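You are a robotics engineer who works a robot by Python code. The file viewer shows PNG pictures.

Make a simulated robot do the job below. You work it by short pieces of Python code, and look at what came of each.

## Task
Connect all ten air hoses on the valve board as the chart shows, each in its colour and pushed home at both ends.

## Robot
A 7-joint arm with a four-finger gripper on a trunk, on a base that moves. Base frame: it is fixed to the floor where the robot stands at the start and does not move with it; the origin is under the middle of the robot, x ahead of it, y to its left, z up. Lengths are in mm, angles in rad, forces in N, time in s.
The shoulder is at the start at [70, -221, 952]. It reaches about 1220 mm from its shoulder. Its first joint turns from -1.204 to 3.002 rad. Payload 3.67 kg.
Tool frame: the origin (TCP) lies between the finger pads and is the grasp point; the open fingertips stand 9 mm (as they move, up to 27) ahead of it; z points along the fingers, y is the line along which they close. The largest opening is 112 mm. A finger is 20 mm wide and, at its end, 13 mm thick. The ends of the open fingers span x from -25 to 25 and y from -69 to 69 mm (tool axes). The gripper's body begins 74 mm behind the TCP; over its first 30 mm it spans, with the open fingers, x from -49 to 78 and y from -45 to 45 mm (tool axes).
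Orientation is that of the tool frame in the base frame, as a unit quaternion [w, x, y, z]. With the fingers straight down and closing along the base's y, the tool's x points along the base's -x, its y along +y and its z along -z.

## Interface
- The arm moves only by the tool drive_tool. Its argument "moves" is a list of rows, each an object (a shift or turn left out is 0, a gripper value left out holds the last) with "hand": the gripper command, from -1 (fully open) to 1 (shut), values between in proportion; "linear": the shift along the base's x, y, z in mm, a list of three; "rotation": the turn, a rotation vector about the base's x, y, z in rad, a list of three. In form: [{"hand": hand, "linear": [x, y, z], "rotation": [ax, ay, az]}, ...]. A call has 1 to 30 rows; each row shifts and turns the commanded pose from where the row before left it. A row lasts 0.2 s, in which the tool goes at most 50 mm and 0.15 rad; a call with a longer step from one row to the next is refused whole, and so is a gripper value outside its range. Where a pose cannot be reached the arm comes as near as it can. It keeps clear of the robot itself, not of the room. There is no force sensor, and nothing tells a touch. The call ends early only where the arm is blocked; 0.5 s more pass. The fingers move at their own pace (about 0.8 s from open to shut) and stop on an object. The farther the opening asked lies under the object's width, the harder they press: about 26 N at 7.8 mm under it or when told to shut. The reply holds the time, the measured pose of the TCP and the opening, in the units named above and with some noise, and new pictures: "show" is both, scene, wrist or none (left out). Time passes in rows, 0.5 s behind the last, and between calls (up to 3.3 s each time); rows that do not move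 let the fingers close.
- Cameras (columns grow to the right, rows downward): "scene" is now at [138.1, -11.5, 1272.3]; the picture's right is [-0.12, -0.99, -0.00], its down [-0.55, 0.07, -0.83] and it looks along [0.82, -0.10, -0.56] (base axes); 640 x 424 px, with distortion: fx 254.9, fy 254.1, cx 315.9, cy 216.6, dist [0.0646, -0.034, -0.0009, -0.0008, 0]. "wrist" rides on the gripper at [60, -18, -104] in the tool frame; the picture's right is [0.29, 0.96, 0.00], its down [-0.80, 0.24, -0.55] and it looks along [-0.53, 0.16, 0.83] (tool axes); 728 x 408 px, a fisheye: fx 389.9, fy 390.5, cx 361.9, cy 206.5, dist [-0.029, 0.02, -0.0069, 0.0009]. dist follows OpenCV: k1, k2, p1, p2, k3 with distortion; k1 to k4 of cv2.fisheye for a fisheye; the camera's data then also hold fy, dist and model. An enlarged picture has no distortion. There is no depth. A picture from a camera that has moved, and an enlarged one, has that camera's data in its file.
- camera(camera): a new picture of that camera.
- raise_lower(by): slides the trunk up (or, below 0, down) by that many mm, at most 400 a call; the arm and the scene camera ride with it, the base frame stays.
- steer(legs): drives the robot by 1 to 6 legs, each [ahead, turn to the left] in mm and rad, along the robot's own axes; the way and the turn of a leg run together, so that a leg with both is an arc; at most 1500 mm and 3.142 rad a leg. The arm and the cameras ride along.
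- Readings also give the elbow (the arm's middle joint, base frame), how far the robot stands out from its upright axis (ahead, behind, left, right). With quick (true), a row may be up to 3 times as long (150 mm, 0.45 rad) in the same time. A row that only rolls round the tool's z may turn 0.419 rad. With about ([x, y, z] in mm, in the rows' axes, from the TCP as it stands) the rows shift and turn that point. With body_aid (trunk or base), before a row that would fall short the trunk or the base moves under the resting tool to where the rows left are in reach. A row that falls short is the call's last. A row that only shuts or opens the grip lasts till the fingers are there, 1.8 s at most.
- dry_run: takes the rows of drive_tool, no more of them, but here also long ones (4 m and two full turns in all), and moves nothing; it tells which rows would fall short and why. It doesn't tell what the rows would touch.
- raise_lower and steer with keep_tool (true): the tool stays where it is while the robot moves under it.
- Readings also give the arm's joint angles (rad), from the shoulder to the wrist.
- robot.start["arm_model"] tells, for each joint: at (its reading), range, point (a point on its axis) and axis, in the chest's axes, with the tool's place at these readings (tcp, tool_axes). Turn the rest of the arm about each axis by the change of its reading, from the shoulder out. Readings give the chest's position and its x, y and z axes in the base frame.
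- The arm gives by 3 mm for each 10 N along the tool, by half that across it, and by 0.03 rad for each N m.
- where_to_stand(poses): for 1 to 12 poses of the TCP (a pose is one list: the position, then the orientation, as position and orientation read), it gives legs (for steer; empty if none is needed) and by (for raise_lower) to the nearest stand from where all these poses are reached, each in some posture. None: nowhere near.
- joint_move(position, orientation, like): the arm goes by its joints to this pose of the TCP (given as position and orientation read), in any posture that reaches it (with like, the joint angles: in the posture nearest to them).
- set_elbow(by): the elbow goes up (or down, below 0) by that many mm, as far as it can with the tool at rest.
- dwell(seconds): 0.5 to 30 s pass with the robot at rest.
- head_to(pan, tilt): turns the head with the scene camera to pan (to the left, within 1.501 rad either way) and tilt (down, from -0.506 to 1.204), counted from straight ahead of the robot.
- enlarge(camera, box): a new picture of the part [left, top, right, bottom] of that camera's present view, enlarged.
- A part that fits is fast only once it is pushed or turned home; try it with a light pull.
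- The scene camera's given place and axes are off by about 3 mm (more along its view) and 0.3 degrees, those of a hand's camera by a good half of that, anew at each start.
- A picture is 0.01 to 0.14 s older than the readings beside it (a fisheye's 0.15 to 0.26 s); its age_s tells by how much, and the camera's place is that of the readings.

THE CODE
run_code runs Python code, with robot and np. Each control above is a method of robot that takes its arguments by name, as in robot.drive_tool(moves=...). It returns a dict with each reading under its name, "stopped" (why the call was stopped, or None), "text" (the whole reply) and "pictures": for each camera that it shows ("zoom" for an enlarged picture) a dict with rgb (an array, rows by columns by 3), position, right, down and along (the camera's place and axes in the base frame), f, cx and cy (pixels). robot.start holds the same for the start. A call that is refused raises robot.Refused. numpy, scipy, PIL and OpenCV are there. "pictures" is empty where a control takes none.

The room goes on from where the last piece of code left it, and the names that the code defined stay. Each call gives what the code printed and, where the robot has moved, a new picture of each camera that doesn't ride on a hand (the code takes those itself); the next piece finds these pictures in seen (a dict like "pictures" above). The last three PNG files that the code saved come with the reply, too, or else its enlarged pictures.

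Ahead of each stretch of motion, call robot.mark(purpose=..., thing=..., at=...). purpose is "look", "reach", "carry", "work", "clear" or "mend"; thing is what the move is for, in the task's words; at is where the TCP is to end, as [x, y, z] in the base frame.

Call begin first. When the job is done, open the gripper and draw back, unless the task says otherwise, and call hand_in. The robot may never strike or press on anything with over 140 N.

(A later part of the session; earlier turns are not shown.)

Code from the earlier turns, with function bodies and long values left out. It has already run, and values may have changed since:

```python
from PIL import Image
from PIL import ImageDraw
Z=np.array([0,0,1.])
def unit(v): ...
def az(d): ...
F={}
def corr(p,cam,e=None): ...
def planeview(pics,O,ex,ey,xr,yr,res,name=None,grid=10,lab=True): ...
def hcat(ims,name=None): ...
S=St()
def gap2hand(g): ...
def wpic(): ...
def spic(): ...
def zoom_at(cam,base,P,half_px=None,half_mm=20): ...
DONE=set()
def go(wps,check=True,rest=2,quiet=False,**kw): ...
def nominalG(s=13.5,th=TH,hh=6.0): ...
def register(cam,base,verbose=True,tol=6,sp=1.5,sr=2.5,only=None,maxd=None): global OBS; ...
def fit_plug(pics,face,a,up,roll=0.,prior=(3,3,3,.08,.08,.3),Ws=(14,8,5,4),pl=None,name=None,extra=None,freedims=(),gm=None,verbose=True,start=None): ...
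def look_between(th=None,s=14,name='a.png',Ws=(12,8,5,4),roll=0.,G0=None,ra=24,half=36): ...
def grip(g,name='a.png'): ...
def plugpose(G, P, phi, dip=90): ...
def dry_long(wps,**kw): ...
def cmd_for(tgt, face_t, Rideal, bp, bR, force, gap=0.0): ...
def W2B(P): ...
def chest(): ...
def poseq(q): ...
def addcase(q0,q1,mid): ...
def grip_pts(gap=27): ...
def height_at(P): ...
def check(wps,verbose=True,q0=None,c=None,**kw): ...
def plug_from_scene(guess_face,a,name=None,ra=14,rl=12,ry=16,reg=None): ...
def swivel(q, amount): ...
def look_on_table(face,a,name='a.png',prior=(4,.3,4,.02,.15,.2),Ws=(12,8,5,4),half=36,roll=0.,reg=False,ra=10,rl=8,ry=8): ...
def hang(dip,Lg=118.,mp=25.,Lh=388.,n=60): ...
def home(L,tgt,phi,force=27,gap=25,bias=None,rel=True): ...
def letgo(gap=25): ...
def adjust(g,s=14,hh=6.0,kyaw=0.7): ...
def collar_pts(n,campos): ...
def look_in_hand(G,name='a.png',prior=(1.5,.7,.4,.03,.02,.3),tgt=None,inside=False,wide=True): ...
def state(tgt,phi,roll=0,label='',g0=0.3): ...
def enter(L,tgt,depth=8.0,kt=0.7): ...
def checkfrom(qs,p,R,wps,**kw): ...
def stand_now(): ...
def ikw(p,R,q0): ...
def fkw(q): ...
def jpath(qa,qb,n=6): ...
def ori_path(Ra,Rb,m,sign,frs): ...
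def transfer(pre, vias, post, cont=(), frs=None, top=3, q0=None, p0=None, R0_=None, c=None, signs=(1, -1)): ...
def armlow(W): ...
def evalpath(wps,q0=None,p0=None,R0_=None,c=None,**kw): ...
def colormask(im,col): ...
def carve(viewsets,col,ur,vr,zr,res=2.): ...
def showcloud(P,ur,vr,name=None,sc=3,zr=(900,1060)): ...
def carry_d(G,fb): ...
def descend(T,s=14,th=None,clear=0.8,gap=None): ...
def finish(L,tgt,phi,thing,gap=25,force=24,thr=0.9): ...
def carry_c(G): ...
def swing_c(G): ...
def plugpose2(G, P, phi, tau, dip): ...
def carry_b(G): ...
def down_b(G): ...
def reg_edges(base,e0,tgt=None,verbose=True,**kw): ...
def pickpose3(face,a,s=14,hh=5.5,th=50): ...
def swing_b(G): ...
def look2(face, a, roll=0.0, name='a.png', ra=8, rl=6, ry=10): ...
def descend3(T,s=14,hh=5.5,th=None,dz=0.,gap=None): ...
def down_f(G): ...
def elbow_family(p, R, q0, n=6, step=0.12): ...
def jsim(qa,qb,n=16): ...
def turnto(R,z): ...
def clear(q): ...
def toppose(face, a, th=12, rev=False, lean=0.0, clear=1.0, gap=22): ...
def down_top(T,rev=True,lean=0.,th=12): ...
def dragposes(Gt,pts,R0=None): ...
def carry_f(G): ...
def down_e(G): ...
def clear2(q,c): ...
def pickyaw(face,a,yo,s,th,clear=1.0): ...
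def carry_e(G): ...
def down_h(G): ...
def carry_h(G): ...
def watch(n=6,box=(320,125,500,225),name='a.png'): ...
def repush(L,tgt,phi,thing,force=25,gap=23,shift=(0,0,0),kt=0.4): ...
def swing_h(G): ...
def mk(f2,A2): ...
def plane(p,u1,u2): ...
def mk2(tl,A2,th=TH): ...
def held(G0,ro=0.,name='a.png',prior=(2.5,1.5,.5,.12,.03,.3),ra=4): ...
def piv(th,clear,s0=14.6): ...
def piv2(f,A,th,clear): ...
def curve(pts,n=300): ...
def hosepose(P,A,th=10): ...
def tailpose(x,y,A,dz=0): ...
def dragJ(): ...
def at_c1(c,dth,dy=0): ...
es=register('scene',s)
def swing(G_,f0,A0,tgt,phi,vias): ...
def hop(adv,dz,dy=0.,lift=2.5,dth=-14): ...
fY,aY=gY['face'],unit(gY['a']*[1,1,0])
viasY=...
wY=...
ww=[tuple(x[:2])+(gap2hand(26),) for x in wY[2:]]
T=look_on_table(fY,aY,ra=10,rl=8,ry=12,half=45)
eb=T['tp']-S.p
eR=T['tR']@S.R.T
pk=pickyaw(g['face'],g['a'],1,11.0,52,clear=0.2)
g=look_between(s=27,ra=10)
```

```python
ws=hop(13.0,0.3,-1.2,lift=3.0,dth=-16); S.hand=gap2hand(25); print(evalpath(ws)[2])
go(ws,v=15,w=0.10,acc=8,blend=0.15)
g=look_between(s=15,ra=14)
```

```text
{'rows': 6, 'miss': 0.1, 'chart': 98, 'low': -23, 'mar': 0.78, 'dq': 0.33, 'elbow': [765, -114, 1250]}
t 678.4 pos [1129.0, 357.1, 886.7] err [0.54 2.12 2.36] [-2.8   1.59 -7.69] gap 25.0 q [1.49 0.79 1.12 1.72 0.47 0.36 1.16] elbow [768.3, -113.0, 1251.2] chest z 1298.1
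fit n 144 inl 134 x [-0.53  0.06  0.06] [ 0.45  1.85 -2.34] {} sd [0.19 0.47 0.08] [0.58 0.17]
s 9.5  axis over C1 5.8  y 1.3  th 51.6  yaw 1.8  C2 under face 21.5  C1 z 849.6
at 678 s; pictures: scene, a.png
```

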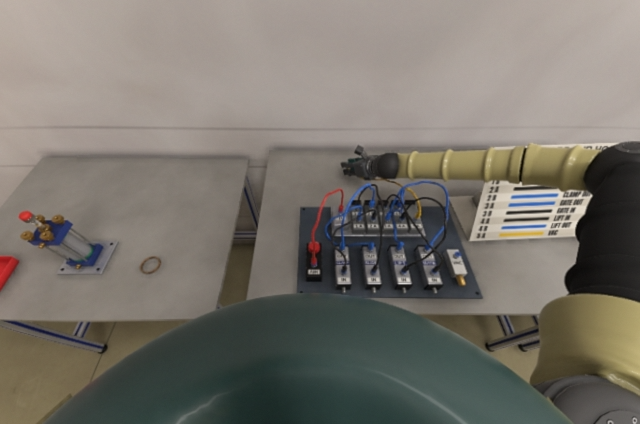

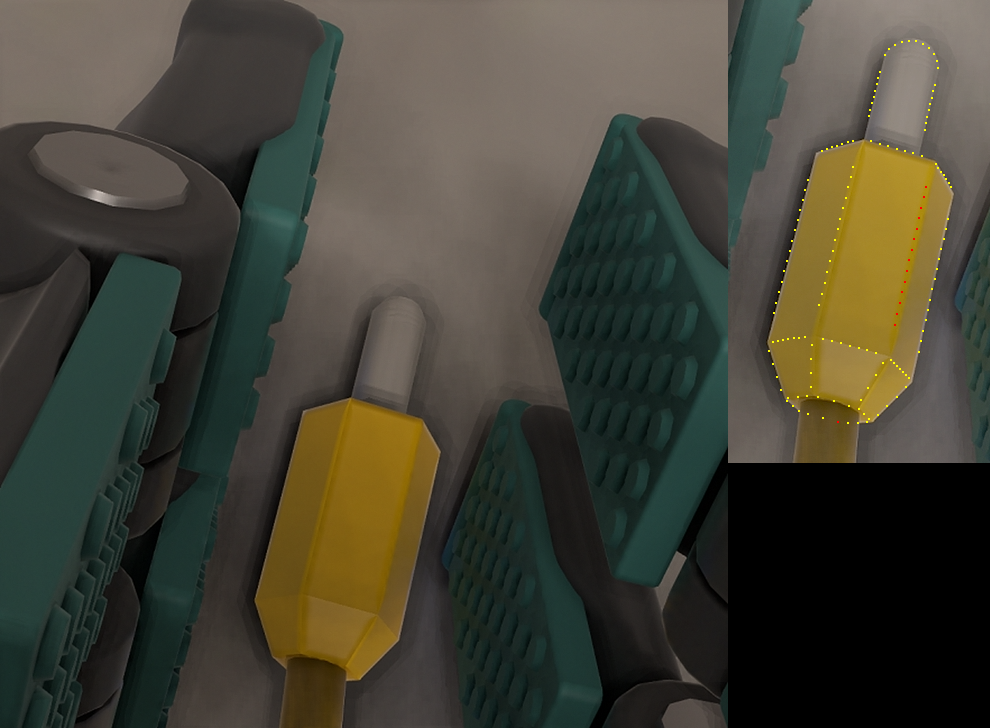

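```python
adjust(g,14.0,5.9)
g=look_between(s=13,ra=6,name=None)
if 12.3<g['s']<16.5:
    G=grip(g); print(np.degrees(G['a'][1]))
```

```text
t 679.3 pos [1127.4, 354.0, 886.1] err [1.49 2.95 1.91] [ 0.85 -5.65 -9.96] gap 25.0 q [1.49 0.8  1.13 1.73 0.46 0.36 1.16] elbow [764.3, -115.5, 1250.2] chest z 1298.1
fit n 158 inl 130 x [ 0.41  0.01 -0.21] [0.1  0.61 2.09] {} sd [0.19 0.47 0.08] [0.57 0.18]
s 9.4  axis over C1 5.7  y 0.3  th 51.9  yaw 0.6  C2 under face 21.4  C1 z 849.9
at 679 s; pictures: scene, 2757_zoom.png
```

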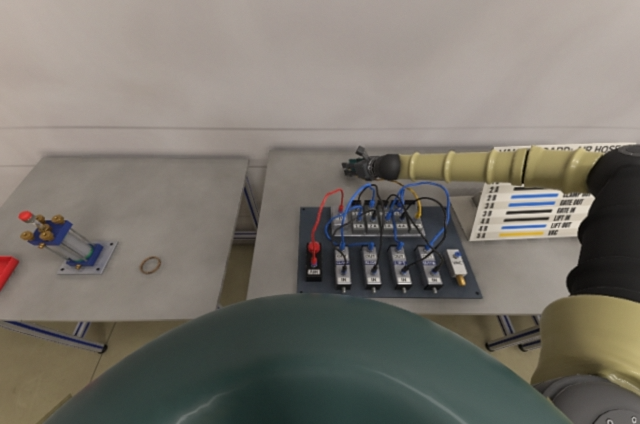

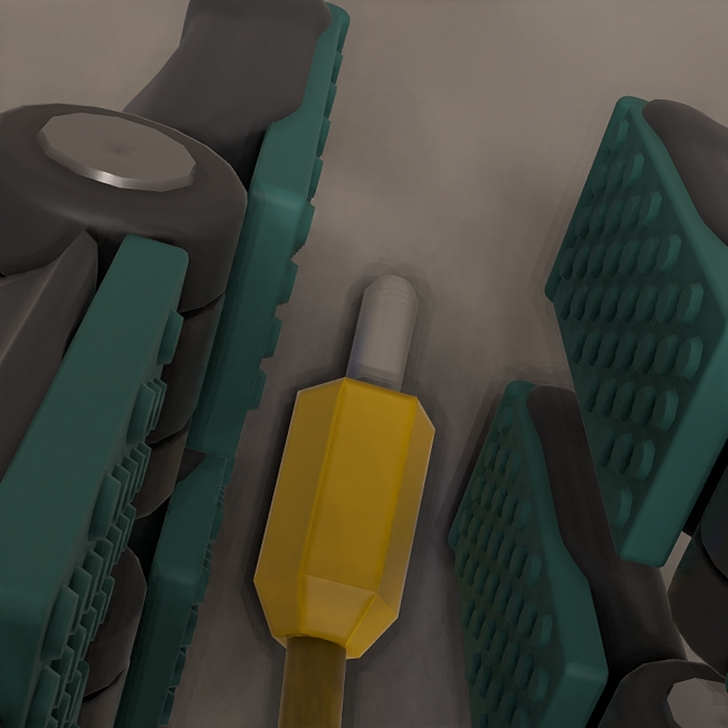

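```python
import inspect
robot.mark(purpose='reach',thing='yellow hose loose plug',at=(S.p-az(40)*5).tolist())
ws=hop(-5.5,0,0,lift=3,dth=-16)
go(ws,v=15,w=0.10,acc=8,blend=0.15)
g=look_between()
```

```text
t 681.4 pos [1121.8, 348.0, 887.0] err [0.03 0.56 2.81] [-2.69 -1.22 -5.68] gap 25.0 q [1.5  0.81 1.12 1.74 0.45 0.36 1.17] elbow [759.3, -121.1, 1254.7] chest z 1298.0
fit n 149 inl 141 x [-0.5   0.24  0.17] [-0.25  0.75  0.8 ] {} sd [0.21 0.47 0.07] [0.52 0.18]
s 15.5  axis over C1 6.0  y -0.1  th 52.2  yaw 0.8  C2 under face 15.1  C1 z 851.0
at 681 s; pictures: scene, a.png
```

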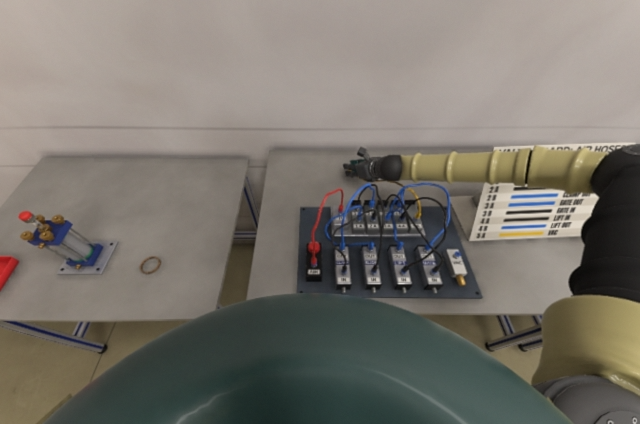

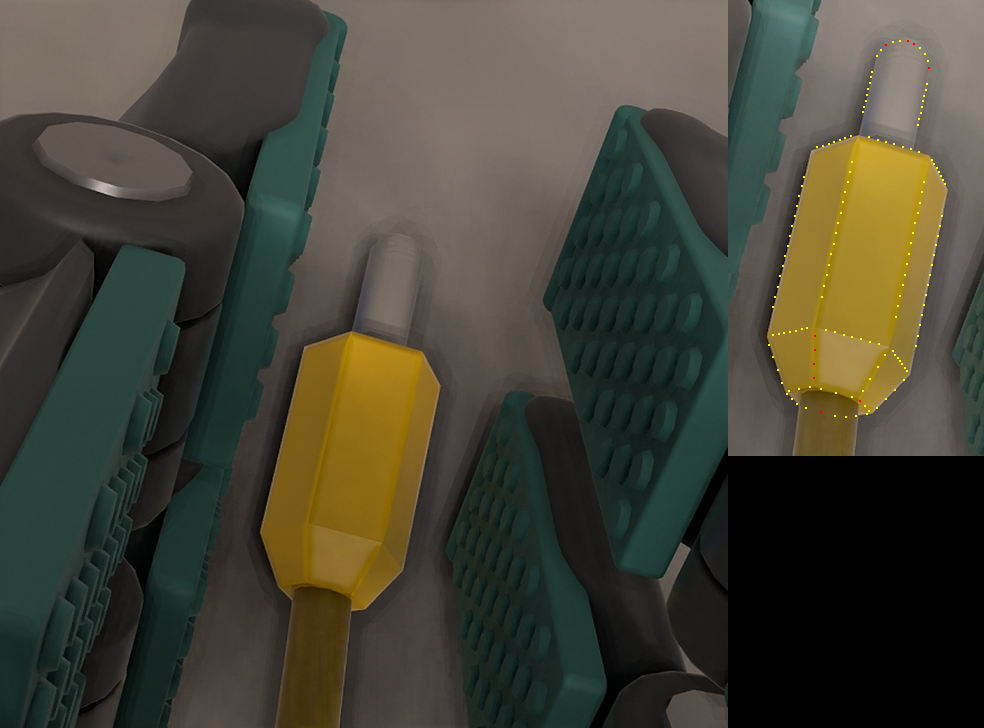

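```python
G=grip(g)
print(S.last['finger_gap'])
fnow=S.p+S.R@G['face']; A0=np.degrees(np.arctan2(*(S.R@G['a'])[1::-1]))+360
print(fnow,A0,viasY)
swY=swing(G,fnow,A0,'VAC',278,viasY)
r=evalpath(swY); print(r[2] if isinstance(r,tuple) else r)
print(dry_long(swY))
```

```text
t 682.2 pos [1121.6, 349.1, 886.5] err [-0.17  1.66  2.31] [-1.   -0.59 -4.86] gap 15.1 q [1.5  0.81 1.12 1.74 0.45 0.36 1.17] elbow [761.3, -120.9, 1253.8] chest z 1298.0
fit n 94 inl 82 x [ 0.08 -0.16 -0.02] [0.19 0.47 0.75] {} sd [0.2  0.45 0.09] [0.52 0.19]
s 15.6 hh 5.8 y 0.1 th 52.1 C2 under 15.2
15.1
[1137.96  361.34  853.78] 400.58794862454795 [((1075, 305, 1010), 380, 34), ((985, 200, 1150), 342, 64), ((885, 85, 1175), 305, 84), ((790, 15, 1090), 284, 90), ((772, 28, 980), 280, 90)]
{'rows': 25, 'miss': 0.1, 'chart': 101, 'low': -1, 'mar': 0.23, 'dq': 0.26, 'elbow': [342, -304, 1132]}
(28, 1, 'every row is in reach')
at 682 s; pictures: scene, a.png
```

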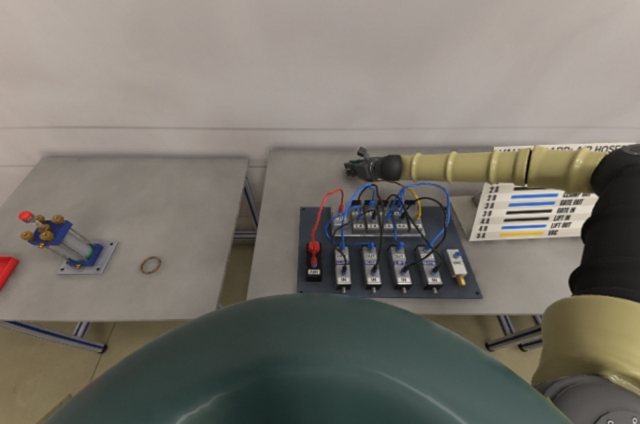

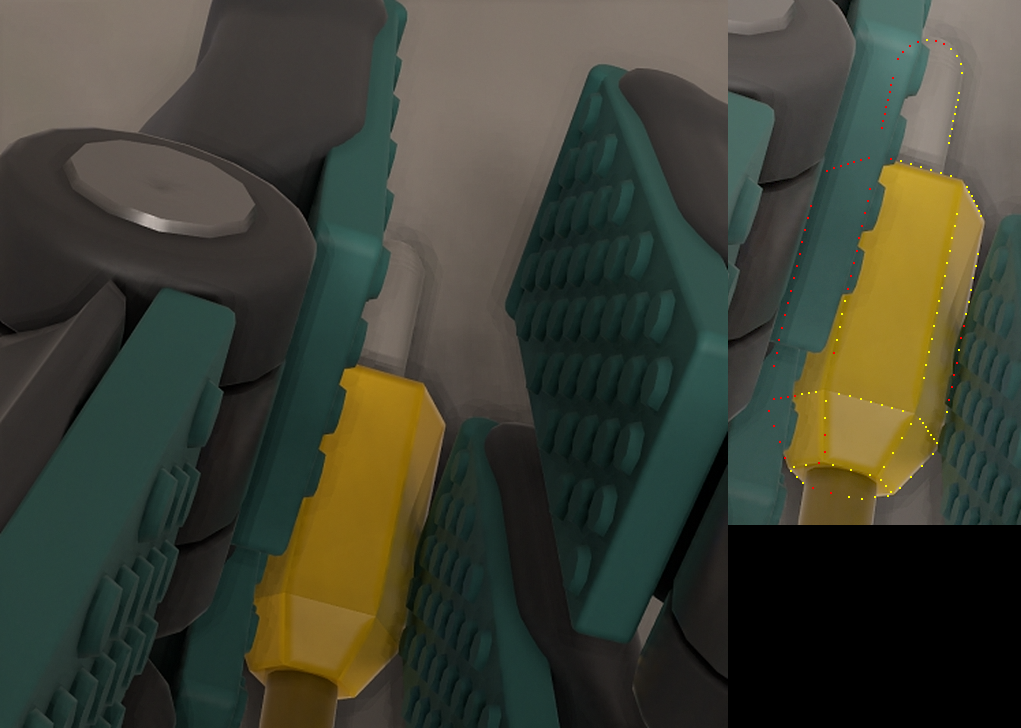

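```python
z=robot.enlarge(camera='scene',box=[310,140,500,300])['pictures']['zoom']
Image.fromarray(z['rgb']).save('a.png')
print(F['5A'],F['VAC'])
```

```text
[879.92 143.75 919.87] [769.57  34.28 905.93]
at 682 s; pictures: a.png
```

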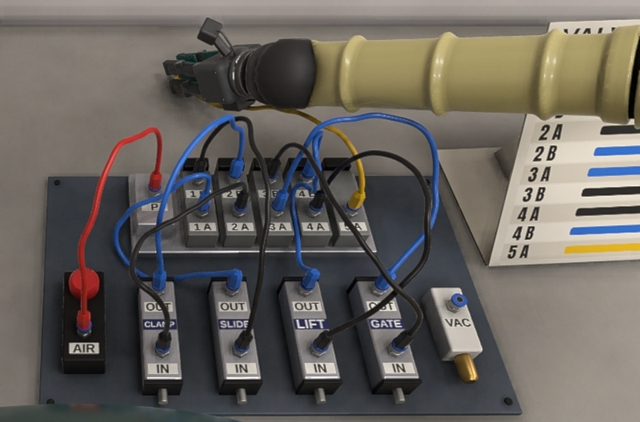

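```python
robot.mark(purpose='carry',thing='yellow hose 5A - VAC',at=swY[-1][0].tolist())
go(swY,v=38)
L=look_in_hand(G,tgt='VAC',prior=(1.5,1.2,.5,.05,.05,.3))
```

```text
t 689.0 pos [772.2, 5.7, 953.2] err [-1.49  1.55  1.93] [-7.21  1.44  0.45] gap 15.1 q [2.51 1.85 0.43 2.07 1.9  1.3  1.79] elbow [347.3, -313.2, 1176.3] chest z 1302.2
edges ['VAC 29/35'] e [-0.37  0.13  0.8  -0.52  0.05  0.07]
fit n 96 inl 73 x [ 0.26 -0.23 -0.  ] [ 0.89 -0.54 -0.31] {} sd [0.25 0.59 0.11] [0.62 0.22]
holes 0 tool-cmd [-1.71  2.32  1.94] [-2.26  1.79  2.48] | tilt [ 0.56 -0.93] th 51.2
tip - hole [-1.62  2.15 13.43] face above collar 25.62
at 689 s; pictures: scene, a.png
```

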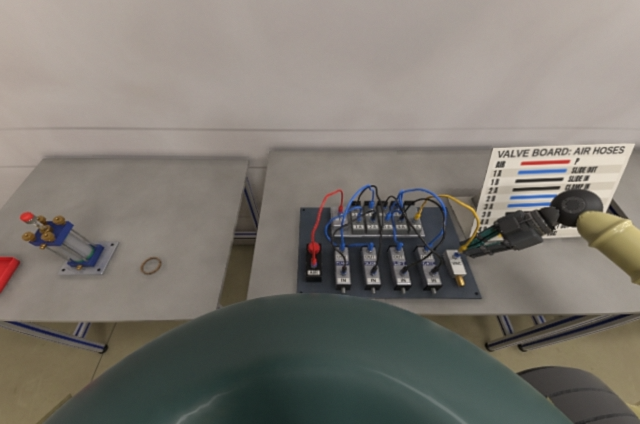

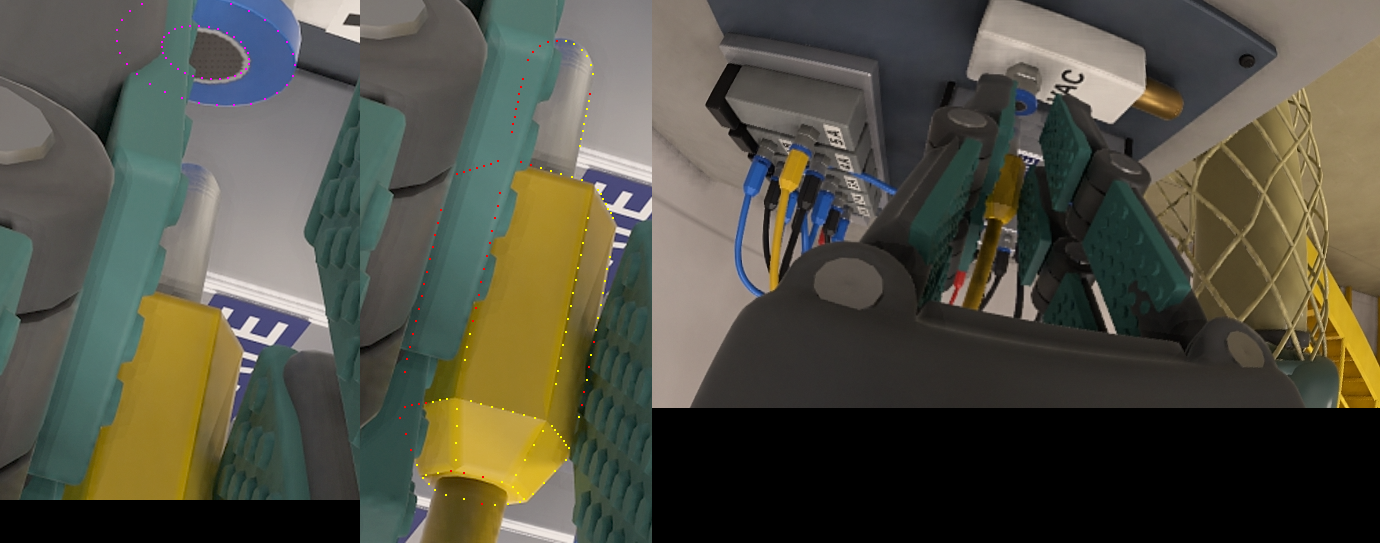

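```python
enter(L,'VAC')
L=look_in_hand(G,tgt='VAC',inside=True)
```

```text
t 690.5 pos [774.5, 4.3, 936.9] err [-1.04  2.68  3.62] [ 5.36 10.52  6.9 ] gap 15.1 q [2.53 1.83 0.36 2.04 1.94 1.27 1.75] elbow [356.8, -317.1, 1184.5] chest z 1301.7
edges ['VAC 26/28'] e [-1.45 -0.28  1.14 -0.78  0.55  0.19]
fit n 85 inl 68 x [ 0.13 -0.33  0.01] [-0.27 -0.13 -0.22] {} sd [0.21 0.46 0.09] [0.66 0.23]
holes 0 tool-cmd [-1.15  2.66  3.  ] [3.53 9.04 6.96] | tilt [-0.82  1.13] th 52.3
tip - hole [-0.06  1.02 -2.8 ] face above collar 9.4
at 691 s; pictures: scene, a.png
```

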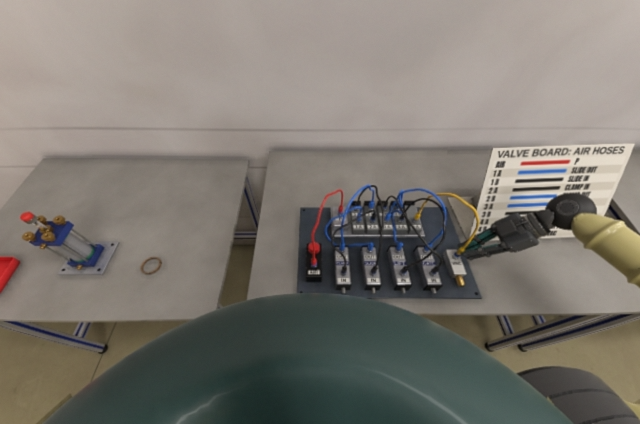

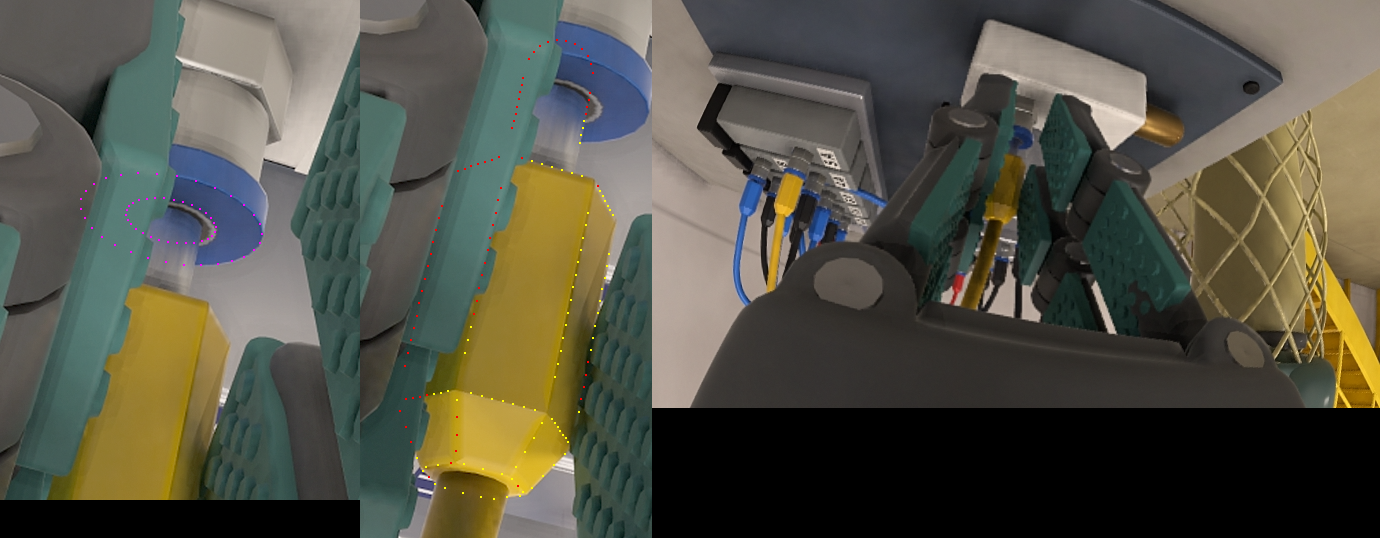

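```python
robot.mark(purpose='work',thing='yellow hose 5A - VAC',at=(S.p-[0,0,10]).tolist())
finish(L,'VAC',278,'yellow hose 5A - VAC',gap=23,force=24,thr=0.6)
```

```text
t 692.1 pos [775.0, 3.2, 926.4] err [-0.3   0.06  7.24] [6.83 6.38 7.69] gap 15.1 q [2.53 1.82 0.34 2.04 1.92 1.25 1.74] elbow [362.2, -317.5, 1185.7] chest z 1301.9
push gap -0.06 inl 71 tool-cmd [-1.01  1.56  7.88] rot [8.31 6.27 8.97] face in tool [-10.84   0.13  35.27]
t 693.2 pos [775.1, 2.7, 926.4] err [-0.31  1.23  2.72] [-3.96  3.97  3.22] gap 22.7 q [2.53 1.83 0.35 2.04 1.92 1.25 1.74] elbow [357.6, -315.5, 1182.5] chest z 1302.5
released gap -0.20 inl 81 tool-cmd [-1.58  4.15  2.38] rot [-2.99  5.13  3.06] face in tool [-10.64   0.07  34.3 ]
at 693 s; pictures: scene, a.png
```

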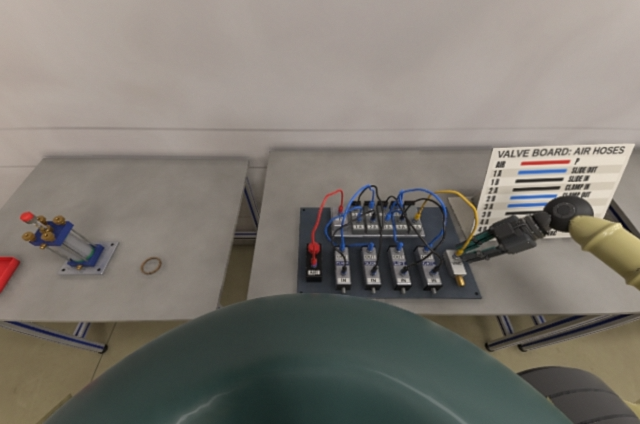

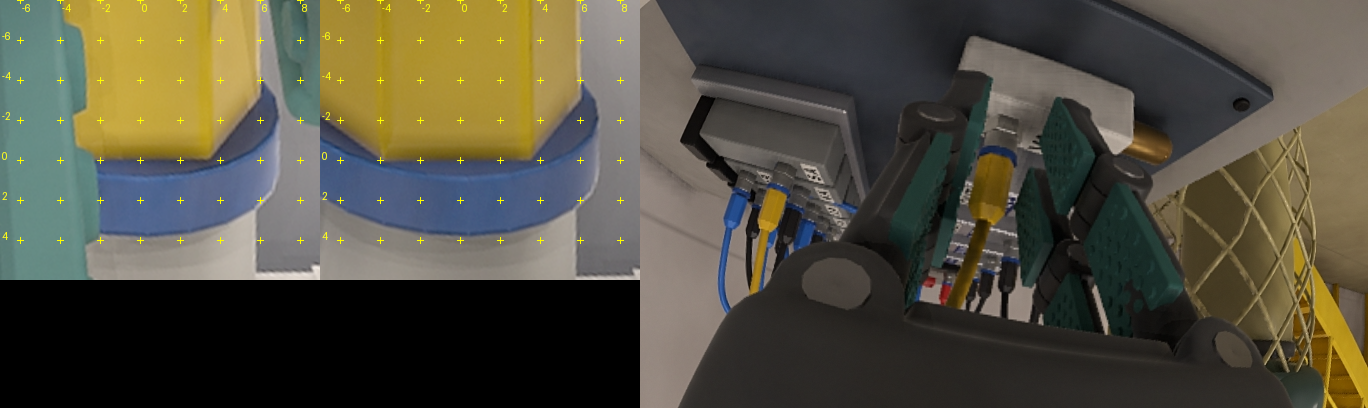

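```python
DONE.add('VAC')
z=robot.enlarge(camera='scene',box=[400,170,540,290])['pictures']['zoom']
Image.fromarray(z['rgb']).resize((960,int(960*z['rgb'].shape[0]/z['rgb'].shape[1])),Image.LANCZOS).save('a.png')
z2=robot.enlarge(camera='wrist',box=[50,130,230,290])['pictures']['zoom']
Image.fromarray(z2['rgb']).save('b.png')
print(S.p,S.R)
print({k:np.round(v,1).tolist() for k,v in F.items()})
```

```text
[775.41   1.47 923.68] [[ 0.11 -0.99 -0.08]
 [-0.78 -0.14  0.62]
 [-0.62 -0.   -0.78]]
{'CLAMP IN': [675.0, 365.8, 912.0], 'CLAMP OUT': [748.6, 374.3, 912.0], 'SLIDE IN': [684.8, 281.4, 912.0], 'SLIDE OUT': [758.4, 289.9, 912.0], 'LIFT IN': [694.5, 196.9, 912.0], 'LIFT OUT': [768.1, 205.4, 912.0], 'GATE IN': [704.2, 112.5, 912.0], 'GATE OUT': [777.8, 120.9, 912.0], '1A': [858.9, 326.5, 919.9], '1B': [908.5, 332.1, 919.9], '2A': [864.2, 280.8, 919.9], '2B': [913.8, 286.5, 919.9], '3A': [869.4, 235.2, 919.9], '3B': [919.1, 240.8, 919.9], '4A': [874.7, 189.5, 919.9], '4B': [924.3, 195.1, 919.9], '5A': [879.9, 143.8, 919.9], 'P': [882.1, 386.5, 919.9], 'AIR': [687.2, 452.8, 916.0], 'VAC': [769.6, 34.3, 905.9]}
at 693 s; pictures: a.png, b.png
```

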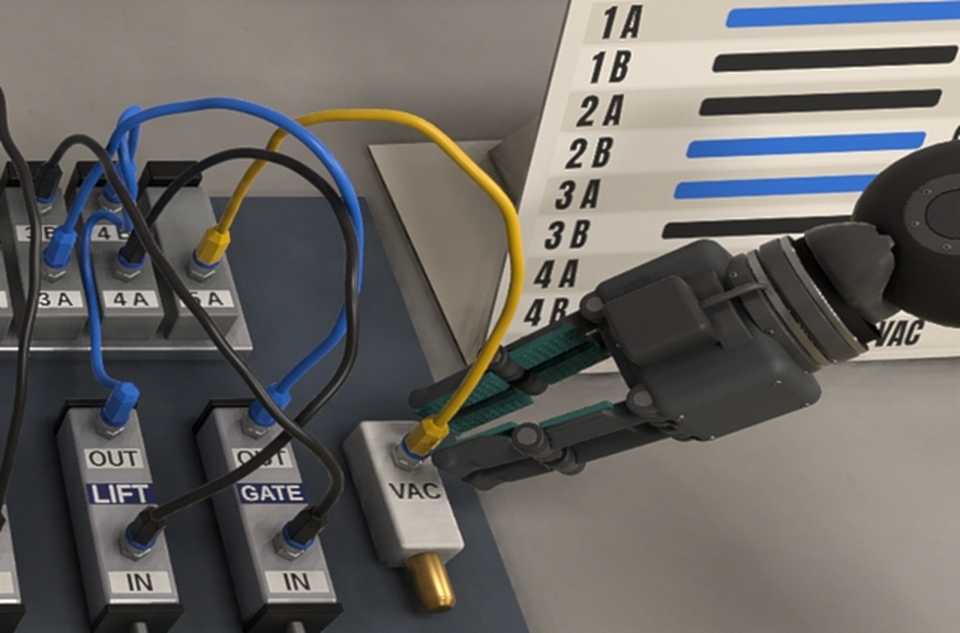

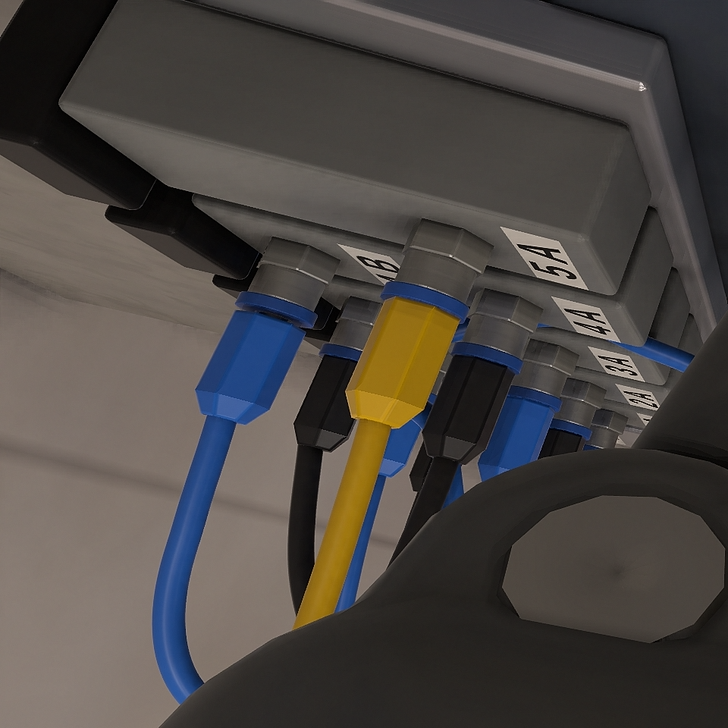

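```python
w=wpic()
ims=[]
for k in ['4B','5A','4A','3B','3A']:
    z=zoom_at('wrist',w,F[k]+[0,0,4],half_mm=16)
    im=Image.fromarray(z['rgb']).point(lambda v:int(255*(v/255)**0.6)).rotate(180).resize((480,480),Image.LANCZOS); ImageDraw.Draw(im).text((5,5),k,fill=(255,255,0)); ims.append(im)
hcat(ims[:3],'a.png'); hcat(ims[3:],'b.png')
```

```text
at 693 s; pictures: a.png, b.png
```

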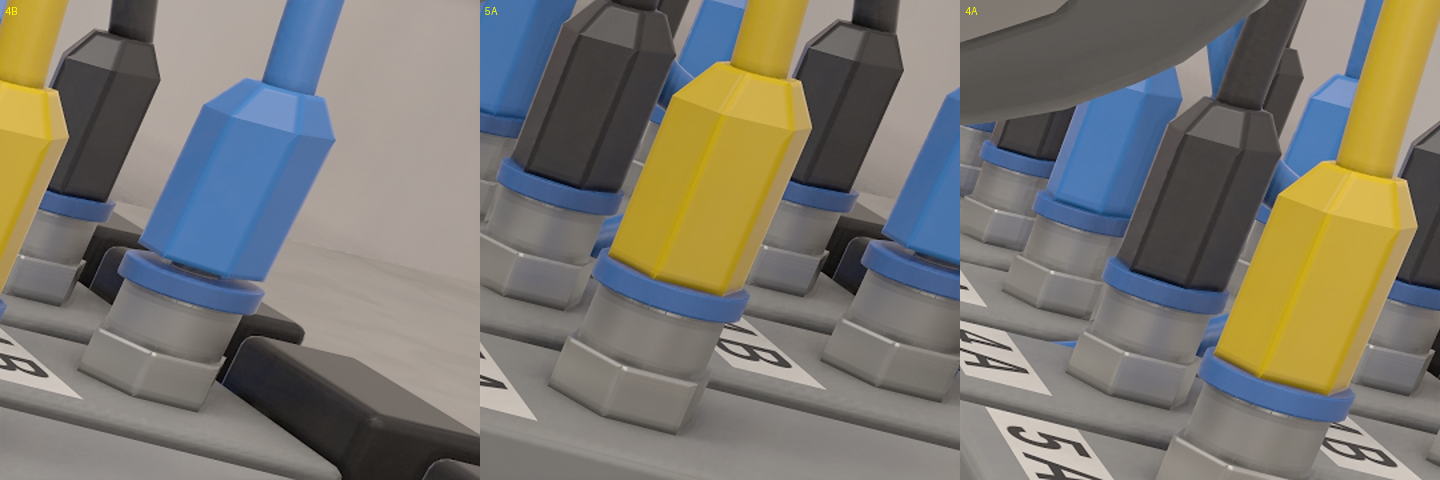

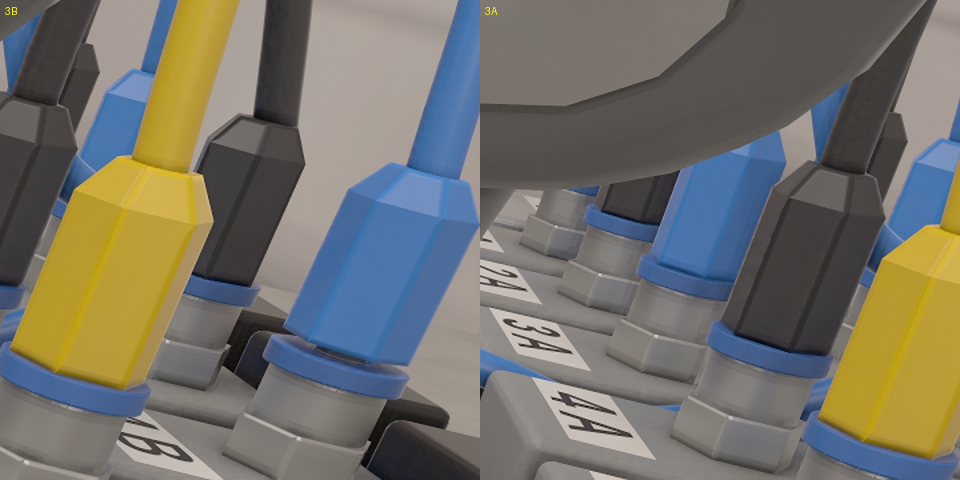

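```python
e=register('wrist',w,verbose=False); print(e)
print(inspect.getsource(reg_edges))
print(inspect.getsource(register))
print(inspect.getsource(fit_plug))
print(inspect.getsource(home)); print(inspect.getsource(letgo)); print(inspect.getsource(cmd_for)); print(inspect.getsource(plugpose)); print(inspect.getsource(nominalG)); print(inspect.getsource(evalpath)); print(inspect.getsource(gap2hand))
```

```text
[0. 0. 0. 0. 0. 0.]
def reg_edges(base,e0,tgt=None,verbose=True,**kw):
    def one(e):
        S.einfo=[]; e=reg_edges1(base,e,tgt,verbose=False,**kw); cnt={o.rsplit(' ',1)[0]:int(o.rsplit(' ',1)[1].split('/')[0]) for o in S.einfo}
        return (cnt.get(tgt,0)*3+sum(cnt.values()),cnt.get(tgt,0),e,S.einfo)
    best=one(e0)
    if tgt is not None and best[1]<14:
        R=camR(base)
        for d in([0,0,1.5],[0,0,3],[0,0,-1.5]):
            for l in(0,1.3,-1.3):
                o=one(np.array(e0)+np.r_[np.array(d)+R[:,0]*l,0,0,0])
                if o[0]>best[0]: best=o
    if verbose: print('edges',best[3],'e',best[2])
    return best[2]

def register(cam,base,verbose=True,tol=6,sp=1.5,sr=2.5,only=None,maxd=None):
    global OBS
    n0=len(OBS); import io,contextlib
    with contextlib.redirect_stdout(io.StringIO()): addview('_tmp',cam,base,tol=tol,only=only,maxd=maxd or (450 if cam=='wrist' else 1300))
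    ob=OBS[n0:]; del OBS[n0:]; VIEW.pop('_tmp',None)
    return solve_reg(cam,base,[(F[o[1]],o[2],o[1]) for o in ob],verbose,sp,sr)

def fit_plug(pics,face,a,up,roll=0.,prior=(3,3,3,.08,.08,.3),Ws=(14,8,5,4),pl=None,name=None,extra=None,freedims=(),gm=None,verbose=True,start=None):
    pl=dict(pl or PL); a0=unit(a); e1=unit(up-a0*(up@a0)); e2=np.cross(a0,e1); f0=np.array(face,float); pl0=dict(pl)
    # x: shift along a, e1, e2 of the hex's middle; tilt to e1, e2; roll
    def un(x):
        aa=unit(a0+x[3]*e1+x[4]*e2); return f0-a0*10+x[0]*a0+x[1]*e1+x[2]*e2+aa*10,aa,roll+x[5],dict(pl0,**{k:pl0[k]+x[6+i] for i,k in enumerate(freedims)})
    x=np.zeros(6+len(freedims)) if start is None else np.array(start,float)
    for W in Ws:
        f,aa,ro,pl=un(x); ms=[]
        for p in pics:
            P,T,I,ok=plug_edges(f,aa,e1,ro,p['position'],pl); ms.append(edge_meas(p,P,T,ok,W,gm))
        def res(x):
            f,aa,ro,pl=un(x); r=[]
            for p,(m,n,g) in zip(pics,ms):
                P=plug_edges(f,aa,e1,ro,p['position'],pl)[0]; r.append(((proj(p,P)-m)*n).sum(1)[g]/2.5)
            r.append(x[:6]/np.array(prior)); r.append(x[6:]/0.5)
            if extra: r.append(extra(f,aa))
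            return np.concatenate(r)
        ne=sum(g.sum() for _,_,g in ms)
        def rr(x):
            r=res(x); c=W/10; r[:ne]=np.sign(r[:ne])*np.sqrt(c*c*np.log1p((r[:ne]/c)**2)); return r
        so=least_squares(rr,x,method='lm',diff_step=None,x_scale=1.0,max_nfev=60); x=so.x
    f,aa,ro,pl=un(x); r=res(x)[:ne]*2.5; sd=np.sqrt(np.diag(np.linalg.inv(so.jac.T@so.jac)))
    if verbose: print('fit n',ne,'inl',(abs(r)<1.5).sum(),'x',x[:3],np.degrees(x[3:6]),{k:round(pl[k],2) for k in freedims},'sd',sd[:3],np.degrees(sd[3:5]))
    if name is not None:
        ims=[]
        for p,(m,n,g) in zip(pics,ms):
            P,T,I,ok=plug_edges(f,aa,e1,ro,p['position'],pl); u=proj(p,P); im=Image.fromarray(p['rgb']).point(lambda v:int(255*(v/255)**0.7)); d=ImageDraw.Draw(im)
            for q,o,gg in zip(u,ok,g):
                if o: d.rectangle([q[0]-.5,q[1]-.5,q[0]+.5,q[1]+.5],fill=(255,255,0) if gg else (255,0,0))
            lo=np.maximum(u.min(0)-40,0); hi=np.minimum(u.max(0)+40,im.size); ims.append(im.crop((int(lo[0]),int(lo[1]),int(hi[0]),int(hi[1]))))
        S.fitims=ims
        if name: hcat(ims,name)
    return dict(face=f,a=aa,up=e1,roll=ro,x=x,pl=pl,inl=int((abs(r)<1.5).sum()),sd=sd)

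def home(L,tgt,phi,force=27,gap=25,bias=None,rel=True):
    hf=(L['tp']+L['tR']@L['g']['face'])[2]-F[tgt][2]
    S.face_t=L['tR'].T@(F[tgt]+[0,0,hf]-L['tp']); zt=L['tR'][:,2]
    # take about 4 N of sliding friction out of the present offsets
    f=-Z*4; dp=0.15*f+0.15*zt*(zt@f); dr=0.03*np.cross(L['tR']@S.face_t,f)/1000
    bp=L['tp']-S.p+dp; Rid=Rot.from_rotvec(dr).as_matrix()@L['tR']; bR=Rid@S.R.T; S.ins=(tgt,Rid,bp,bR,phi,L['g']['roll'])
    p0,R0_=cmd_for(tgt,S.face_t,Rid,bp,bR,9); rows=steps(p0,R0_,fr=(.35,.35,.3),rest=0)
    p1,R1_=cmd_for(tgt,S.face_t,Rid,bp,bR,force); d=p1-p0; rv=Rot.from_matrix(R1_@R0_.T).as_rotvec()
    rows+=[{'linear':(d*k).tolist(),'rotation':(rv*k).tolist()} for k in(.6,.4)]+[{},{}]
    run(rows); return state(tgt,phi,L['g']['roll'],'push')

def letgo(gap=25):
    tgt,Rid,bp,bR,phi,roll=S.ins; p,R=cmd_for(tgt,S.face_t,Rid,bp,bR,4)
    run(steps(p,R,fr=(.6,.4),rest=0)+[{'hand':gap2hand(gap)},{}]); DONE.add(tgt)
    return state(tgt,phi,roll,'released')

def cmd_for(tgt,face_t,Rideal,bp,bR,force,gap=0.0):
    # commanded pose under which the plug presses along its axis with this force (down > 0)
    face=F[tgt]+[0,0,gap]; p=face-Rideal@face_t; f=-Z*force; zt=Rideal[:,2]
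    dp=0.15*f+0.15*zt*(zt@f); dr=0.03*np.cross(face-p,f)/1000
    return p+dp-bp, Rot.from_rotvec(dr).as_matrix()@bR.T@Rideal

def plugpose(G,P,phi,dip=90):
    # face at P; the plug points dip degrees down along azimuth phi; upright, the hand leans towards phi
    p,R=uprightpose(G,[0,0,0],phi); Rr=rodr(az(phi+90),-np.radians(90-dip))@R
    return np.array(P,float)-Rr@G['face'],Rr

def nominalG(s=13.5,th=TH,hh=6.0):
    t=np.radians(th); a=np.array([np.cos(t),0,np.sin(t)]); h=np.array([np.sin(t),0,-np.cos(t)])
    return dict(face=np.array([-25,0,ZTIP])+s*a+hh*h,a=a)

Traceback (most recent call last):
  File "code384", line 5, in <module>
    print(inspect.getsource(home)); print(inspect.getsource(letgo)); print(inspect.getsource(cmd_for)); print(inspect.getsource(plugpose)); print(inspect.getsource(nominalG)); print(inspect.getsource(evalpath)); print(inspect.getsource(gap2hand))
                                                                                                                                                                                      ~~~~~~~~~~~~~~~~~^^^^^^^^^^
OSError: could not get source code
at 693 s; pictures: none, as the robot has not moved
```

```python
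e=reg_edges(w,np.array([-1.45,-0.28,1.14,-0.78,0.55,0.19]),'VAC'); print(e)
def seat_any(w,e,k,cam='wrist',half=22,g0s=(0.2,2.0)):
    z=zoom_at(cam,w,F[k]+[0,0,8],half_mm=half); cz=corr(z,cam[0],e); best=None
    for g0 in g0s:
        for ro in np.radians([0,15,30,45]):
            try: gg=fit_plug([cz],F[k]+[0,0,g0],-Z,az(0),ro,name='',prior=(3,.8,.8,.04,.04,.3),Ws=(20,12,7,4,4),gm=lambda P:P[:,2]>F[k][2]-2.5,verbose=False)
            except Exception as ex: continue
            if best is None or gg['inl']>best['inl']: best=gg; best['im']=S.fitims[0]
    print(k,'face-collar',best['face']-F[k],'tilt',np.degrees(best['a'][:2]),'roll',round(np.degrees(best['roll']),1),'inl',best['inl'])
    return best
bs={k:seat_any(w,e,k) for k in ['4B','5A','4A','3B']}
hcat([b['im'] for b in bs.values()],'a.png')
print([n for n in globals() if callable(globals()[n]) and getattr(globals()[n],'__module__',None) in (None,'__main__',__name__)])
```

```text
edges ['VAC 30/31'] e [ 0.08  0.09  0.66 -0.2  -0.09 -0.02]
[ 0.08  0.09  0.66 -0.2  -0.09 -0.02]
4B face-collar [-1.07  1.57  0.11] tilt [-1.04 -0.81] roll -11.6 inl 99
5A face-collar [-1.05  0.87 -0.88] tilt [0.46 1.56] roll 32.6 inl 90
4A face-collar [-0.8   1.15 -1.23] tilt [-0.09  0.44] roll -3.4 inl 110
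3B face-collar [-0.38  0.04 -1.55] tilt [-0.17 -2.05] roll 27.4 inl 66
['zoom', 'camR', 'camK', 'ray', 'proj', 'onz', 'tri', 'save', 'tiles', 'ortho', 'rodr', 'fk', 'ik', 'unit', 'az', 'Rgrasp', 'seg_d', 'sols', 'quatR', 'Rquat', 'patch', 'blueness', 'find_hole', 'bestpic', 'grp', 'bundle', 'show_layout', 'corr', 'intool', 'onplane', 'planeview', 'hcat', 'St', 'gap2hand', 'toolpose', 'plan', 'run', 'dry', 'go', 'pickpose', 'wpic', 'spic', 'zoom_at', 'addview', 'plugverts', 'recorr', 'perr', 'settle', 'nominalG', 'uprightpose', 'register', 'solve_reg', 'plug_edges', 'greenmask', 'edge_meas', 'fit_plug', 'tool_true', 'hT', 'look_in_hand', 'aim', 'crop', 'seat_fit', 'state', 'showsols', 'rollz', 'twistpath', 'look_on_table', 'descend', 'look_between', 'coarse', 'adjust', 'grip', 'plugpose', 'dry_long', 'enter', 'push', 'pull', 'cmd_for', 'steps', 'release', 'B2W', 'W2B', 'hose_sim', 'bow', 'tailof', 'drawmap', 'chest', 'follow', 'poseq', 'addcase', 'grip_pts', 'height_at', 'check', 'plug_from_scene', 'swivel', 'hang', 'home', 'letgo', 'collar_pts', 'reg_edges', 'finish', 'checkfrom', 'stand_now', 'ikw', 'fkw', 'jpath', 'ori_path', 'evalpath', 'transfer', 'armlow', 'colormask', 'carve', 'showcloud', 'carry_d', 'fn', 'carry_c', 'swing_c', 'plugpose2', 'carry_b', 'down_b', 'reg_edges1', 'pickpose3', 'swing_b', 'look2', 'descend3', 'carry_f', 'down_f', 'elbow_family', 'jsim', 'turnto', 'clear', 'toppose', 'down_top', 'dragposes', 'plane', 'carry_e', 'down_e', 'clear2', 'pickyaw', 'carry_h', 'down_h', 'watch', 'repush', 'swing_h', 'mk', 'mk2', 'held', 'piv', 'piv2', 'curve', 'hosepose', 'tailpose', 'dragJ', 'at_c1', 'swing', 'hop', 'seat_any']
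at 693 s; pictures: a.png
```

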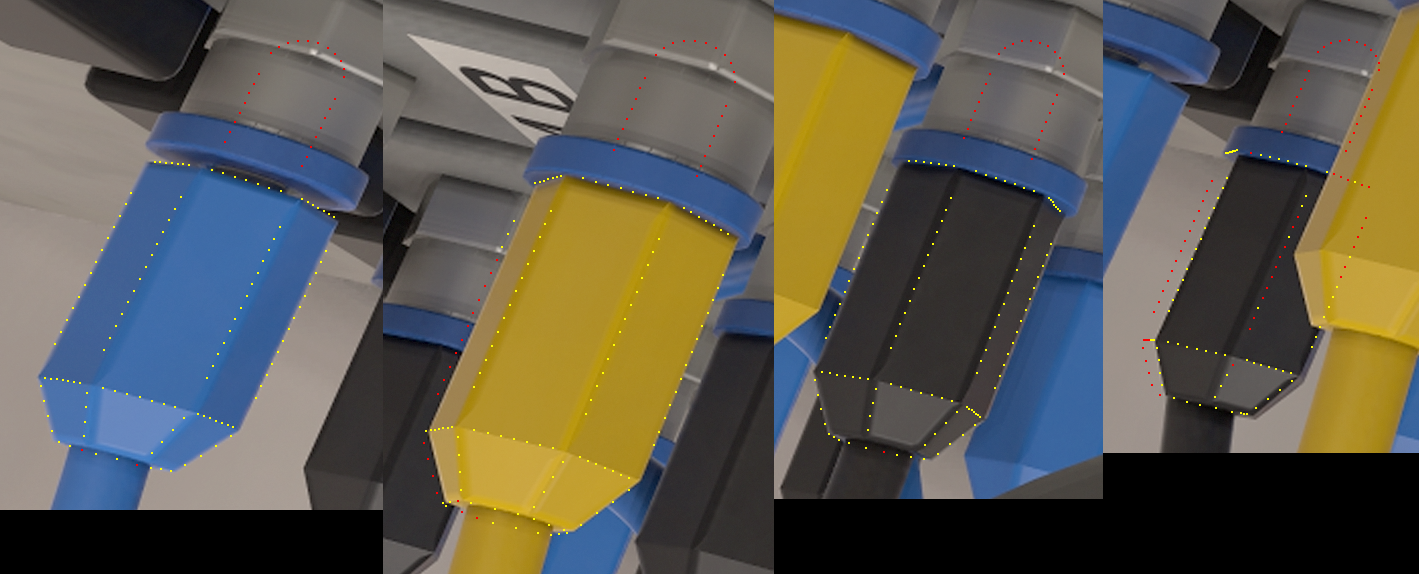

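```python
s=spic()
def sheet(s,keys,half_px=14,sz=300,cam='scene'):
    ims=[]
    for k in keys:
        z=zoom_at(cam,s,F[k]+[0,0,8],half_px=half_px)
        im=Image.fromarray(z['rgb']).point(lambda v:int(255*(v/255)**0.6)).resize((sz,sz),Image.LANCZOS); ImageDraw.Draw(im).text((5,5),k,fill=(255,255,0)); ims.append(im)
    n=5; W=Image.new('RGB',(sz*n,sz*((len(ims)+n-1)//n)))
    for i,im in enumerate(ims): W.paste(im,(sz*(i%n),sz*(i//n)))
    return W
sheet(s,['AIR','CLAMP OUT','SLIDE OUT','LIFT OUT','GATE OUT','VAC','CLAMP IN','SLIDE IN','LIFT IN','GATE IN'],half_px=11).save('a.png')
sheet(s,['P','1B','2B','3B','4B','1A','2A','3A','4A','5A'],half_px=10).save('b.png')
```

```text
at 693 s; pictures: a.png, b.png
```

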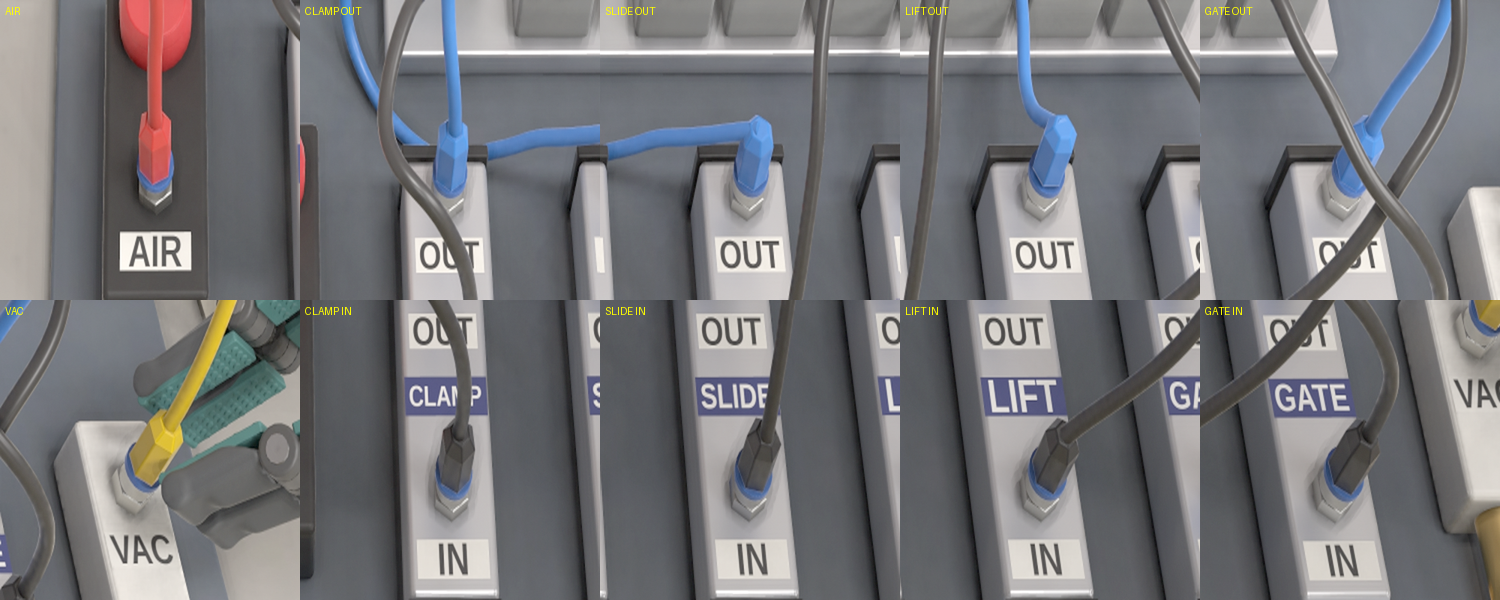

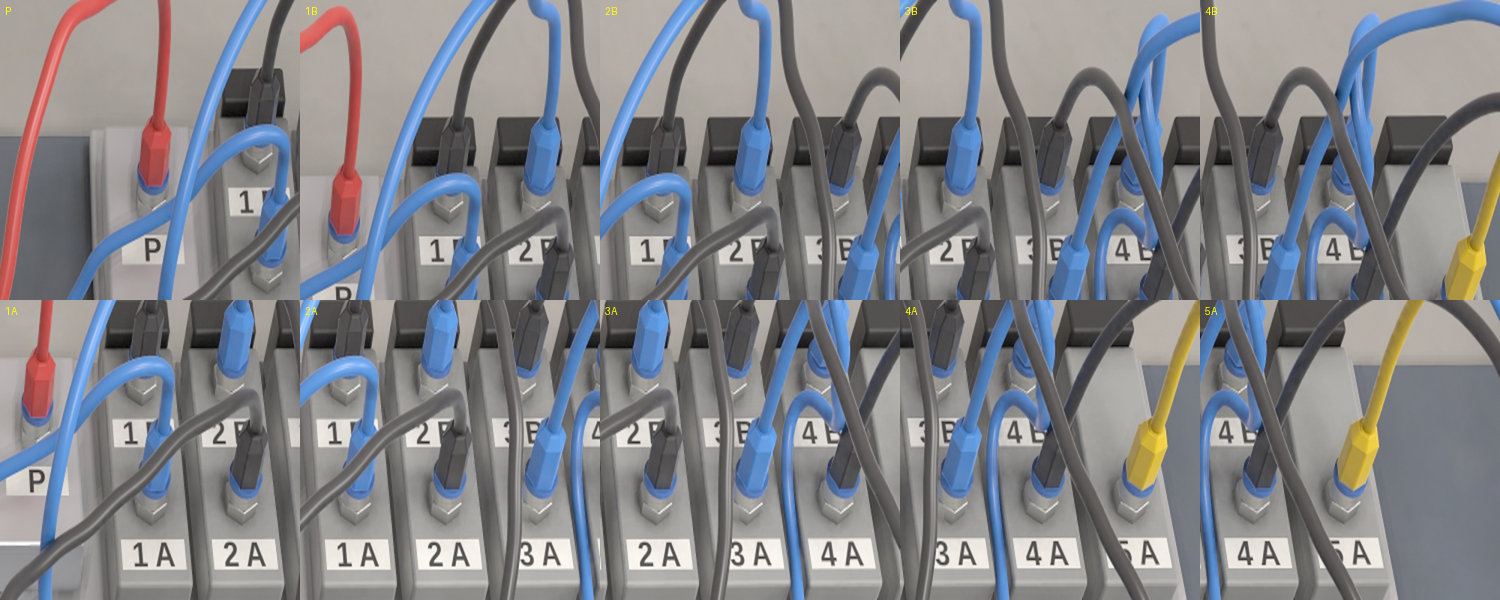

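```python
es_=register('scene',s,verbose=True); print(es_, es)
ims=[]
for k in ['CLAMP OUT','SLIDE OUT','LIFT OUT','GATE OUT']:
    acc=None
    for i in range(3):
        z=zoom_at('scene',s,F[k]+[0,0,8],half_px=20); acc=z['rgb'].astype(float) if acc is None else acc+z['rgb']
    z=dict(z,rgb=(acc/3).astype(np.uint8)); cz=corr(z,'s',es)
    v=unit((F[k]-cz['position'])*[1,1,0]); ex=np.cross(v,Z)
    im=planeview([cz],F[k]-v*6.5,ex,-Z,(-14,14),(-40,20),0.08,grid=4).point(lambda v:int(255*(v/255)**0.8)); ims.append(im)
print(z['rgb'].shape,z['f'])
hcat(ims,'a.png')
```

```text
reg scene none
[0. 0. 0. 0. 0. 0.] [ 0.18  0.23  0.02  0.4  -0.24  0.26]
(422, 640, 3) 2710.6
at 693 s; pictures: a.png
```

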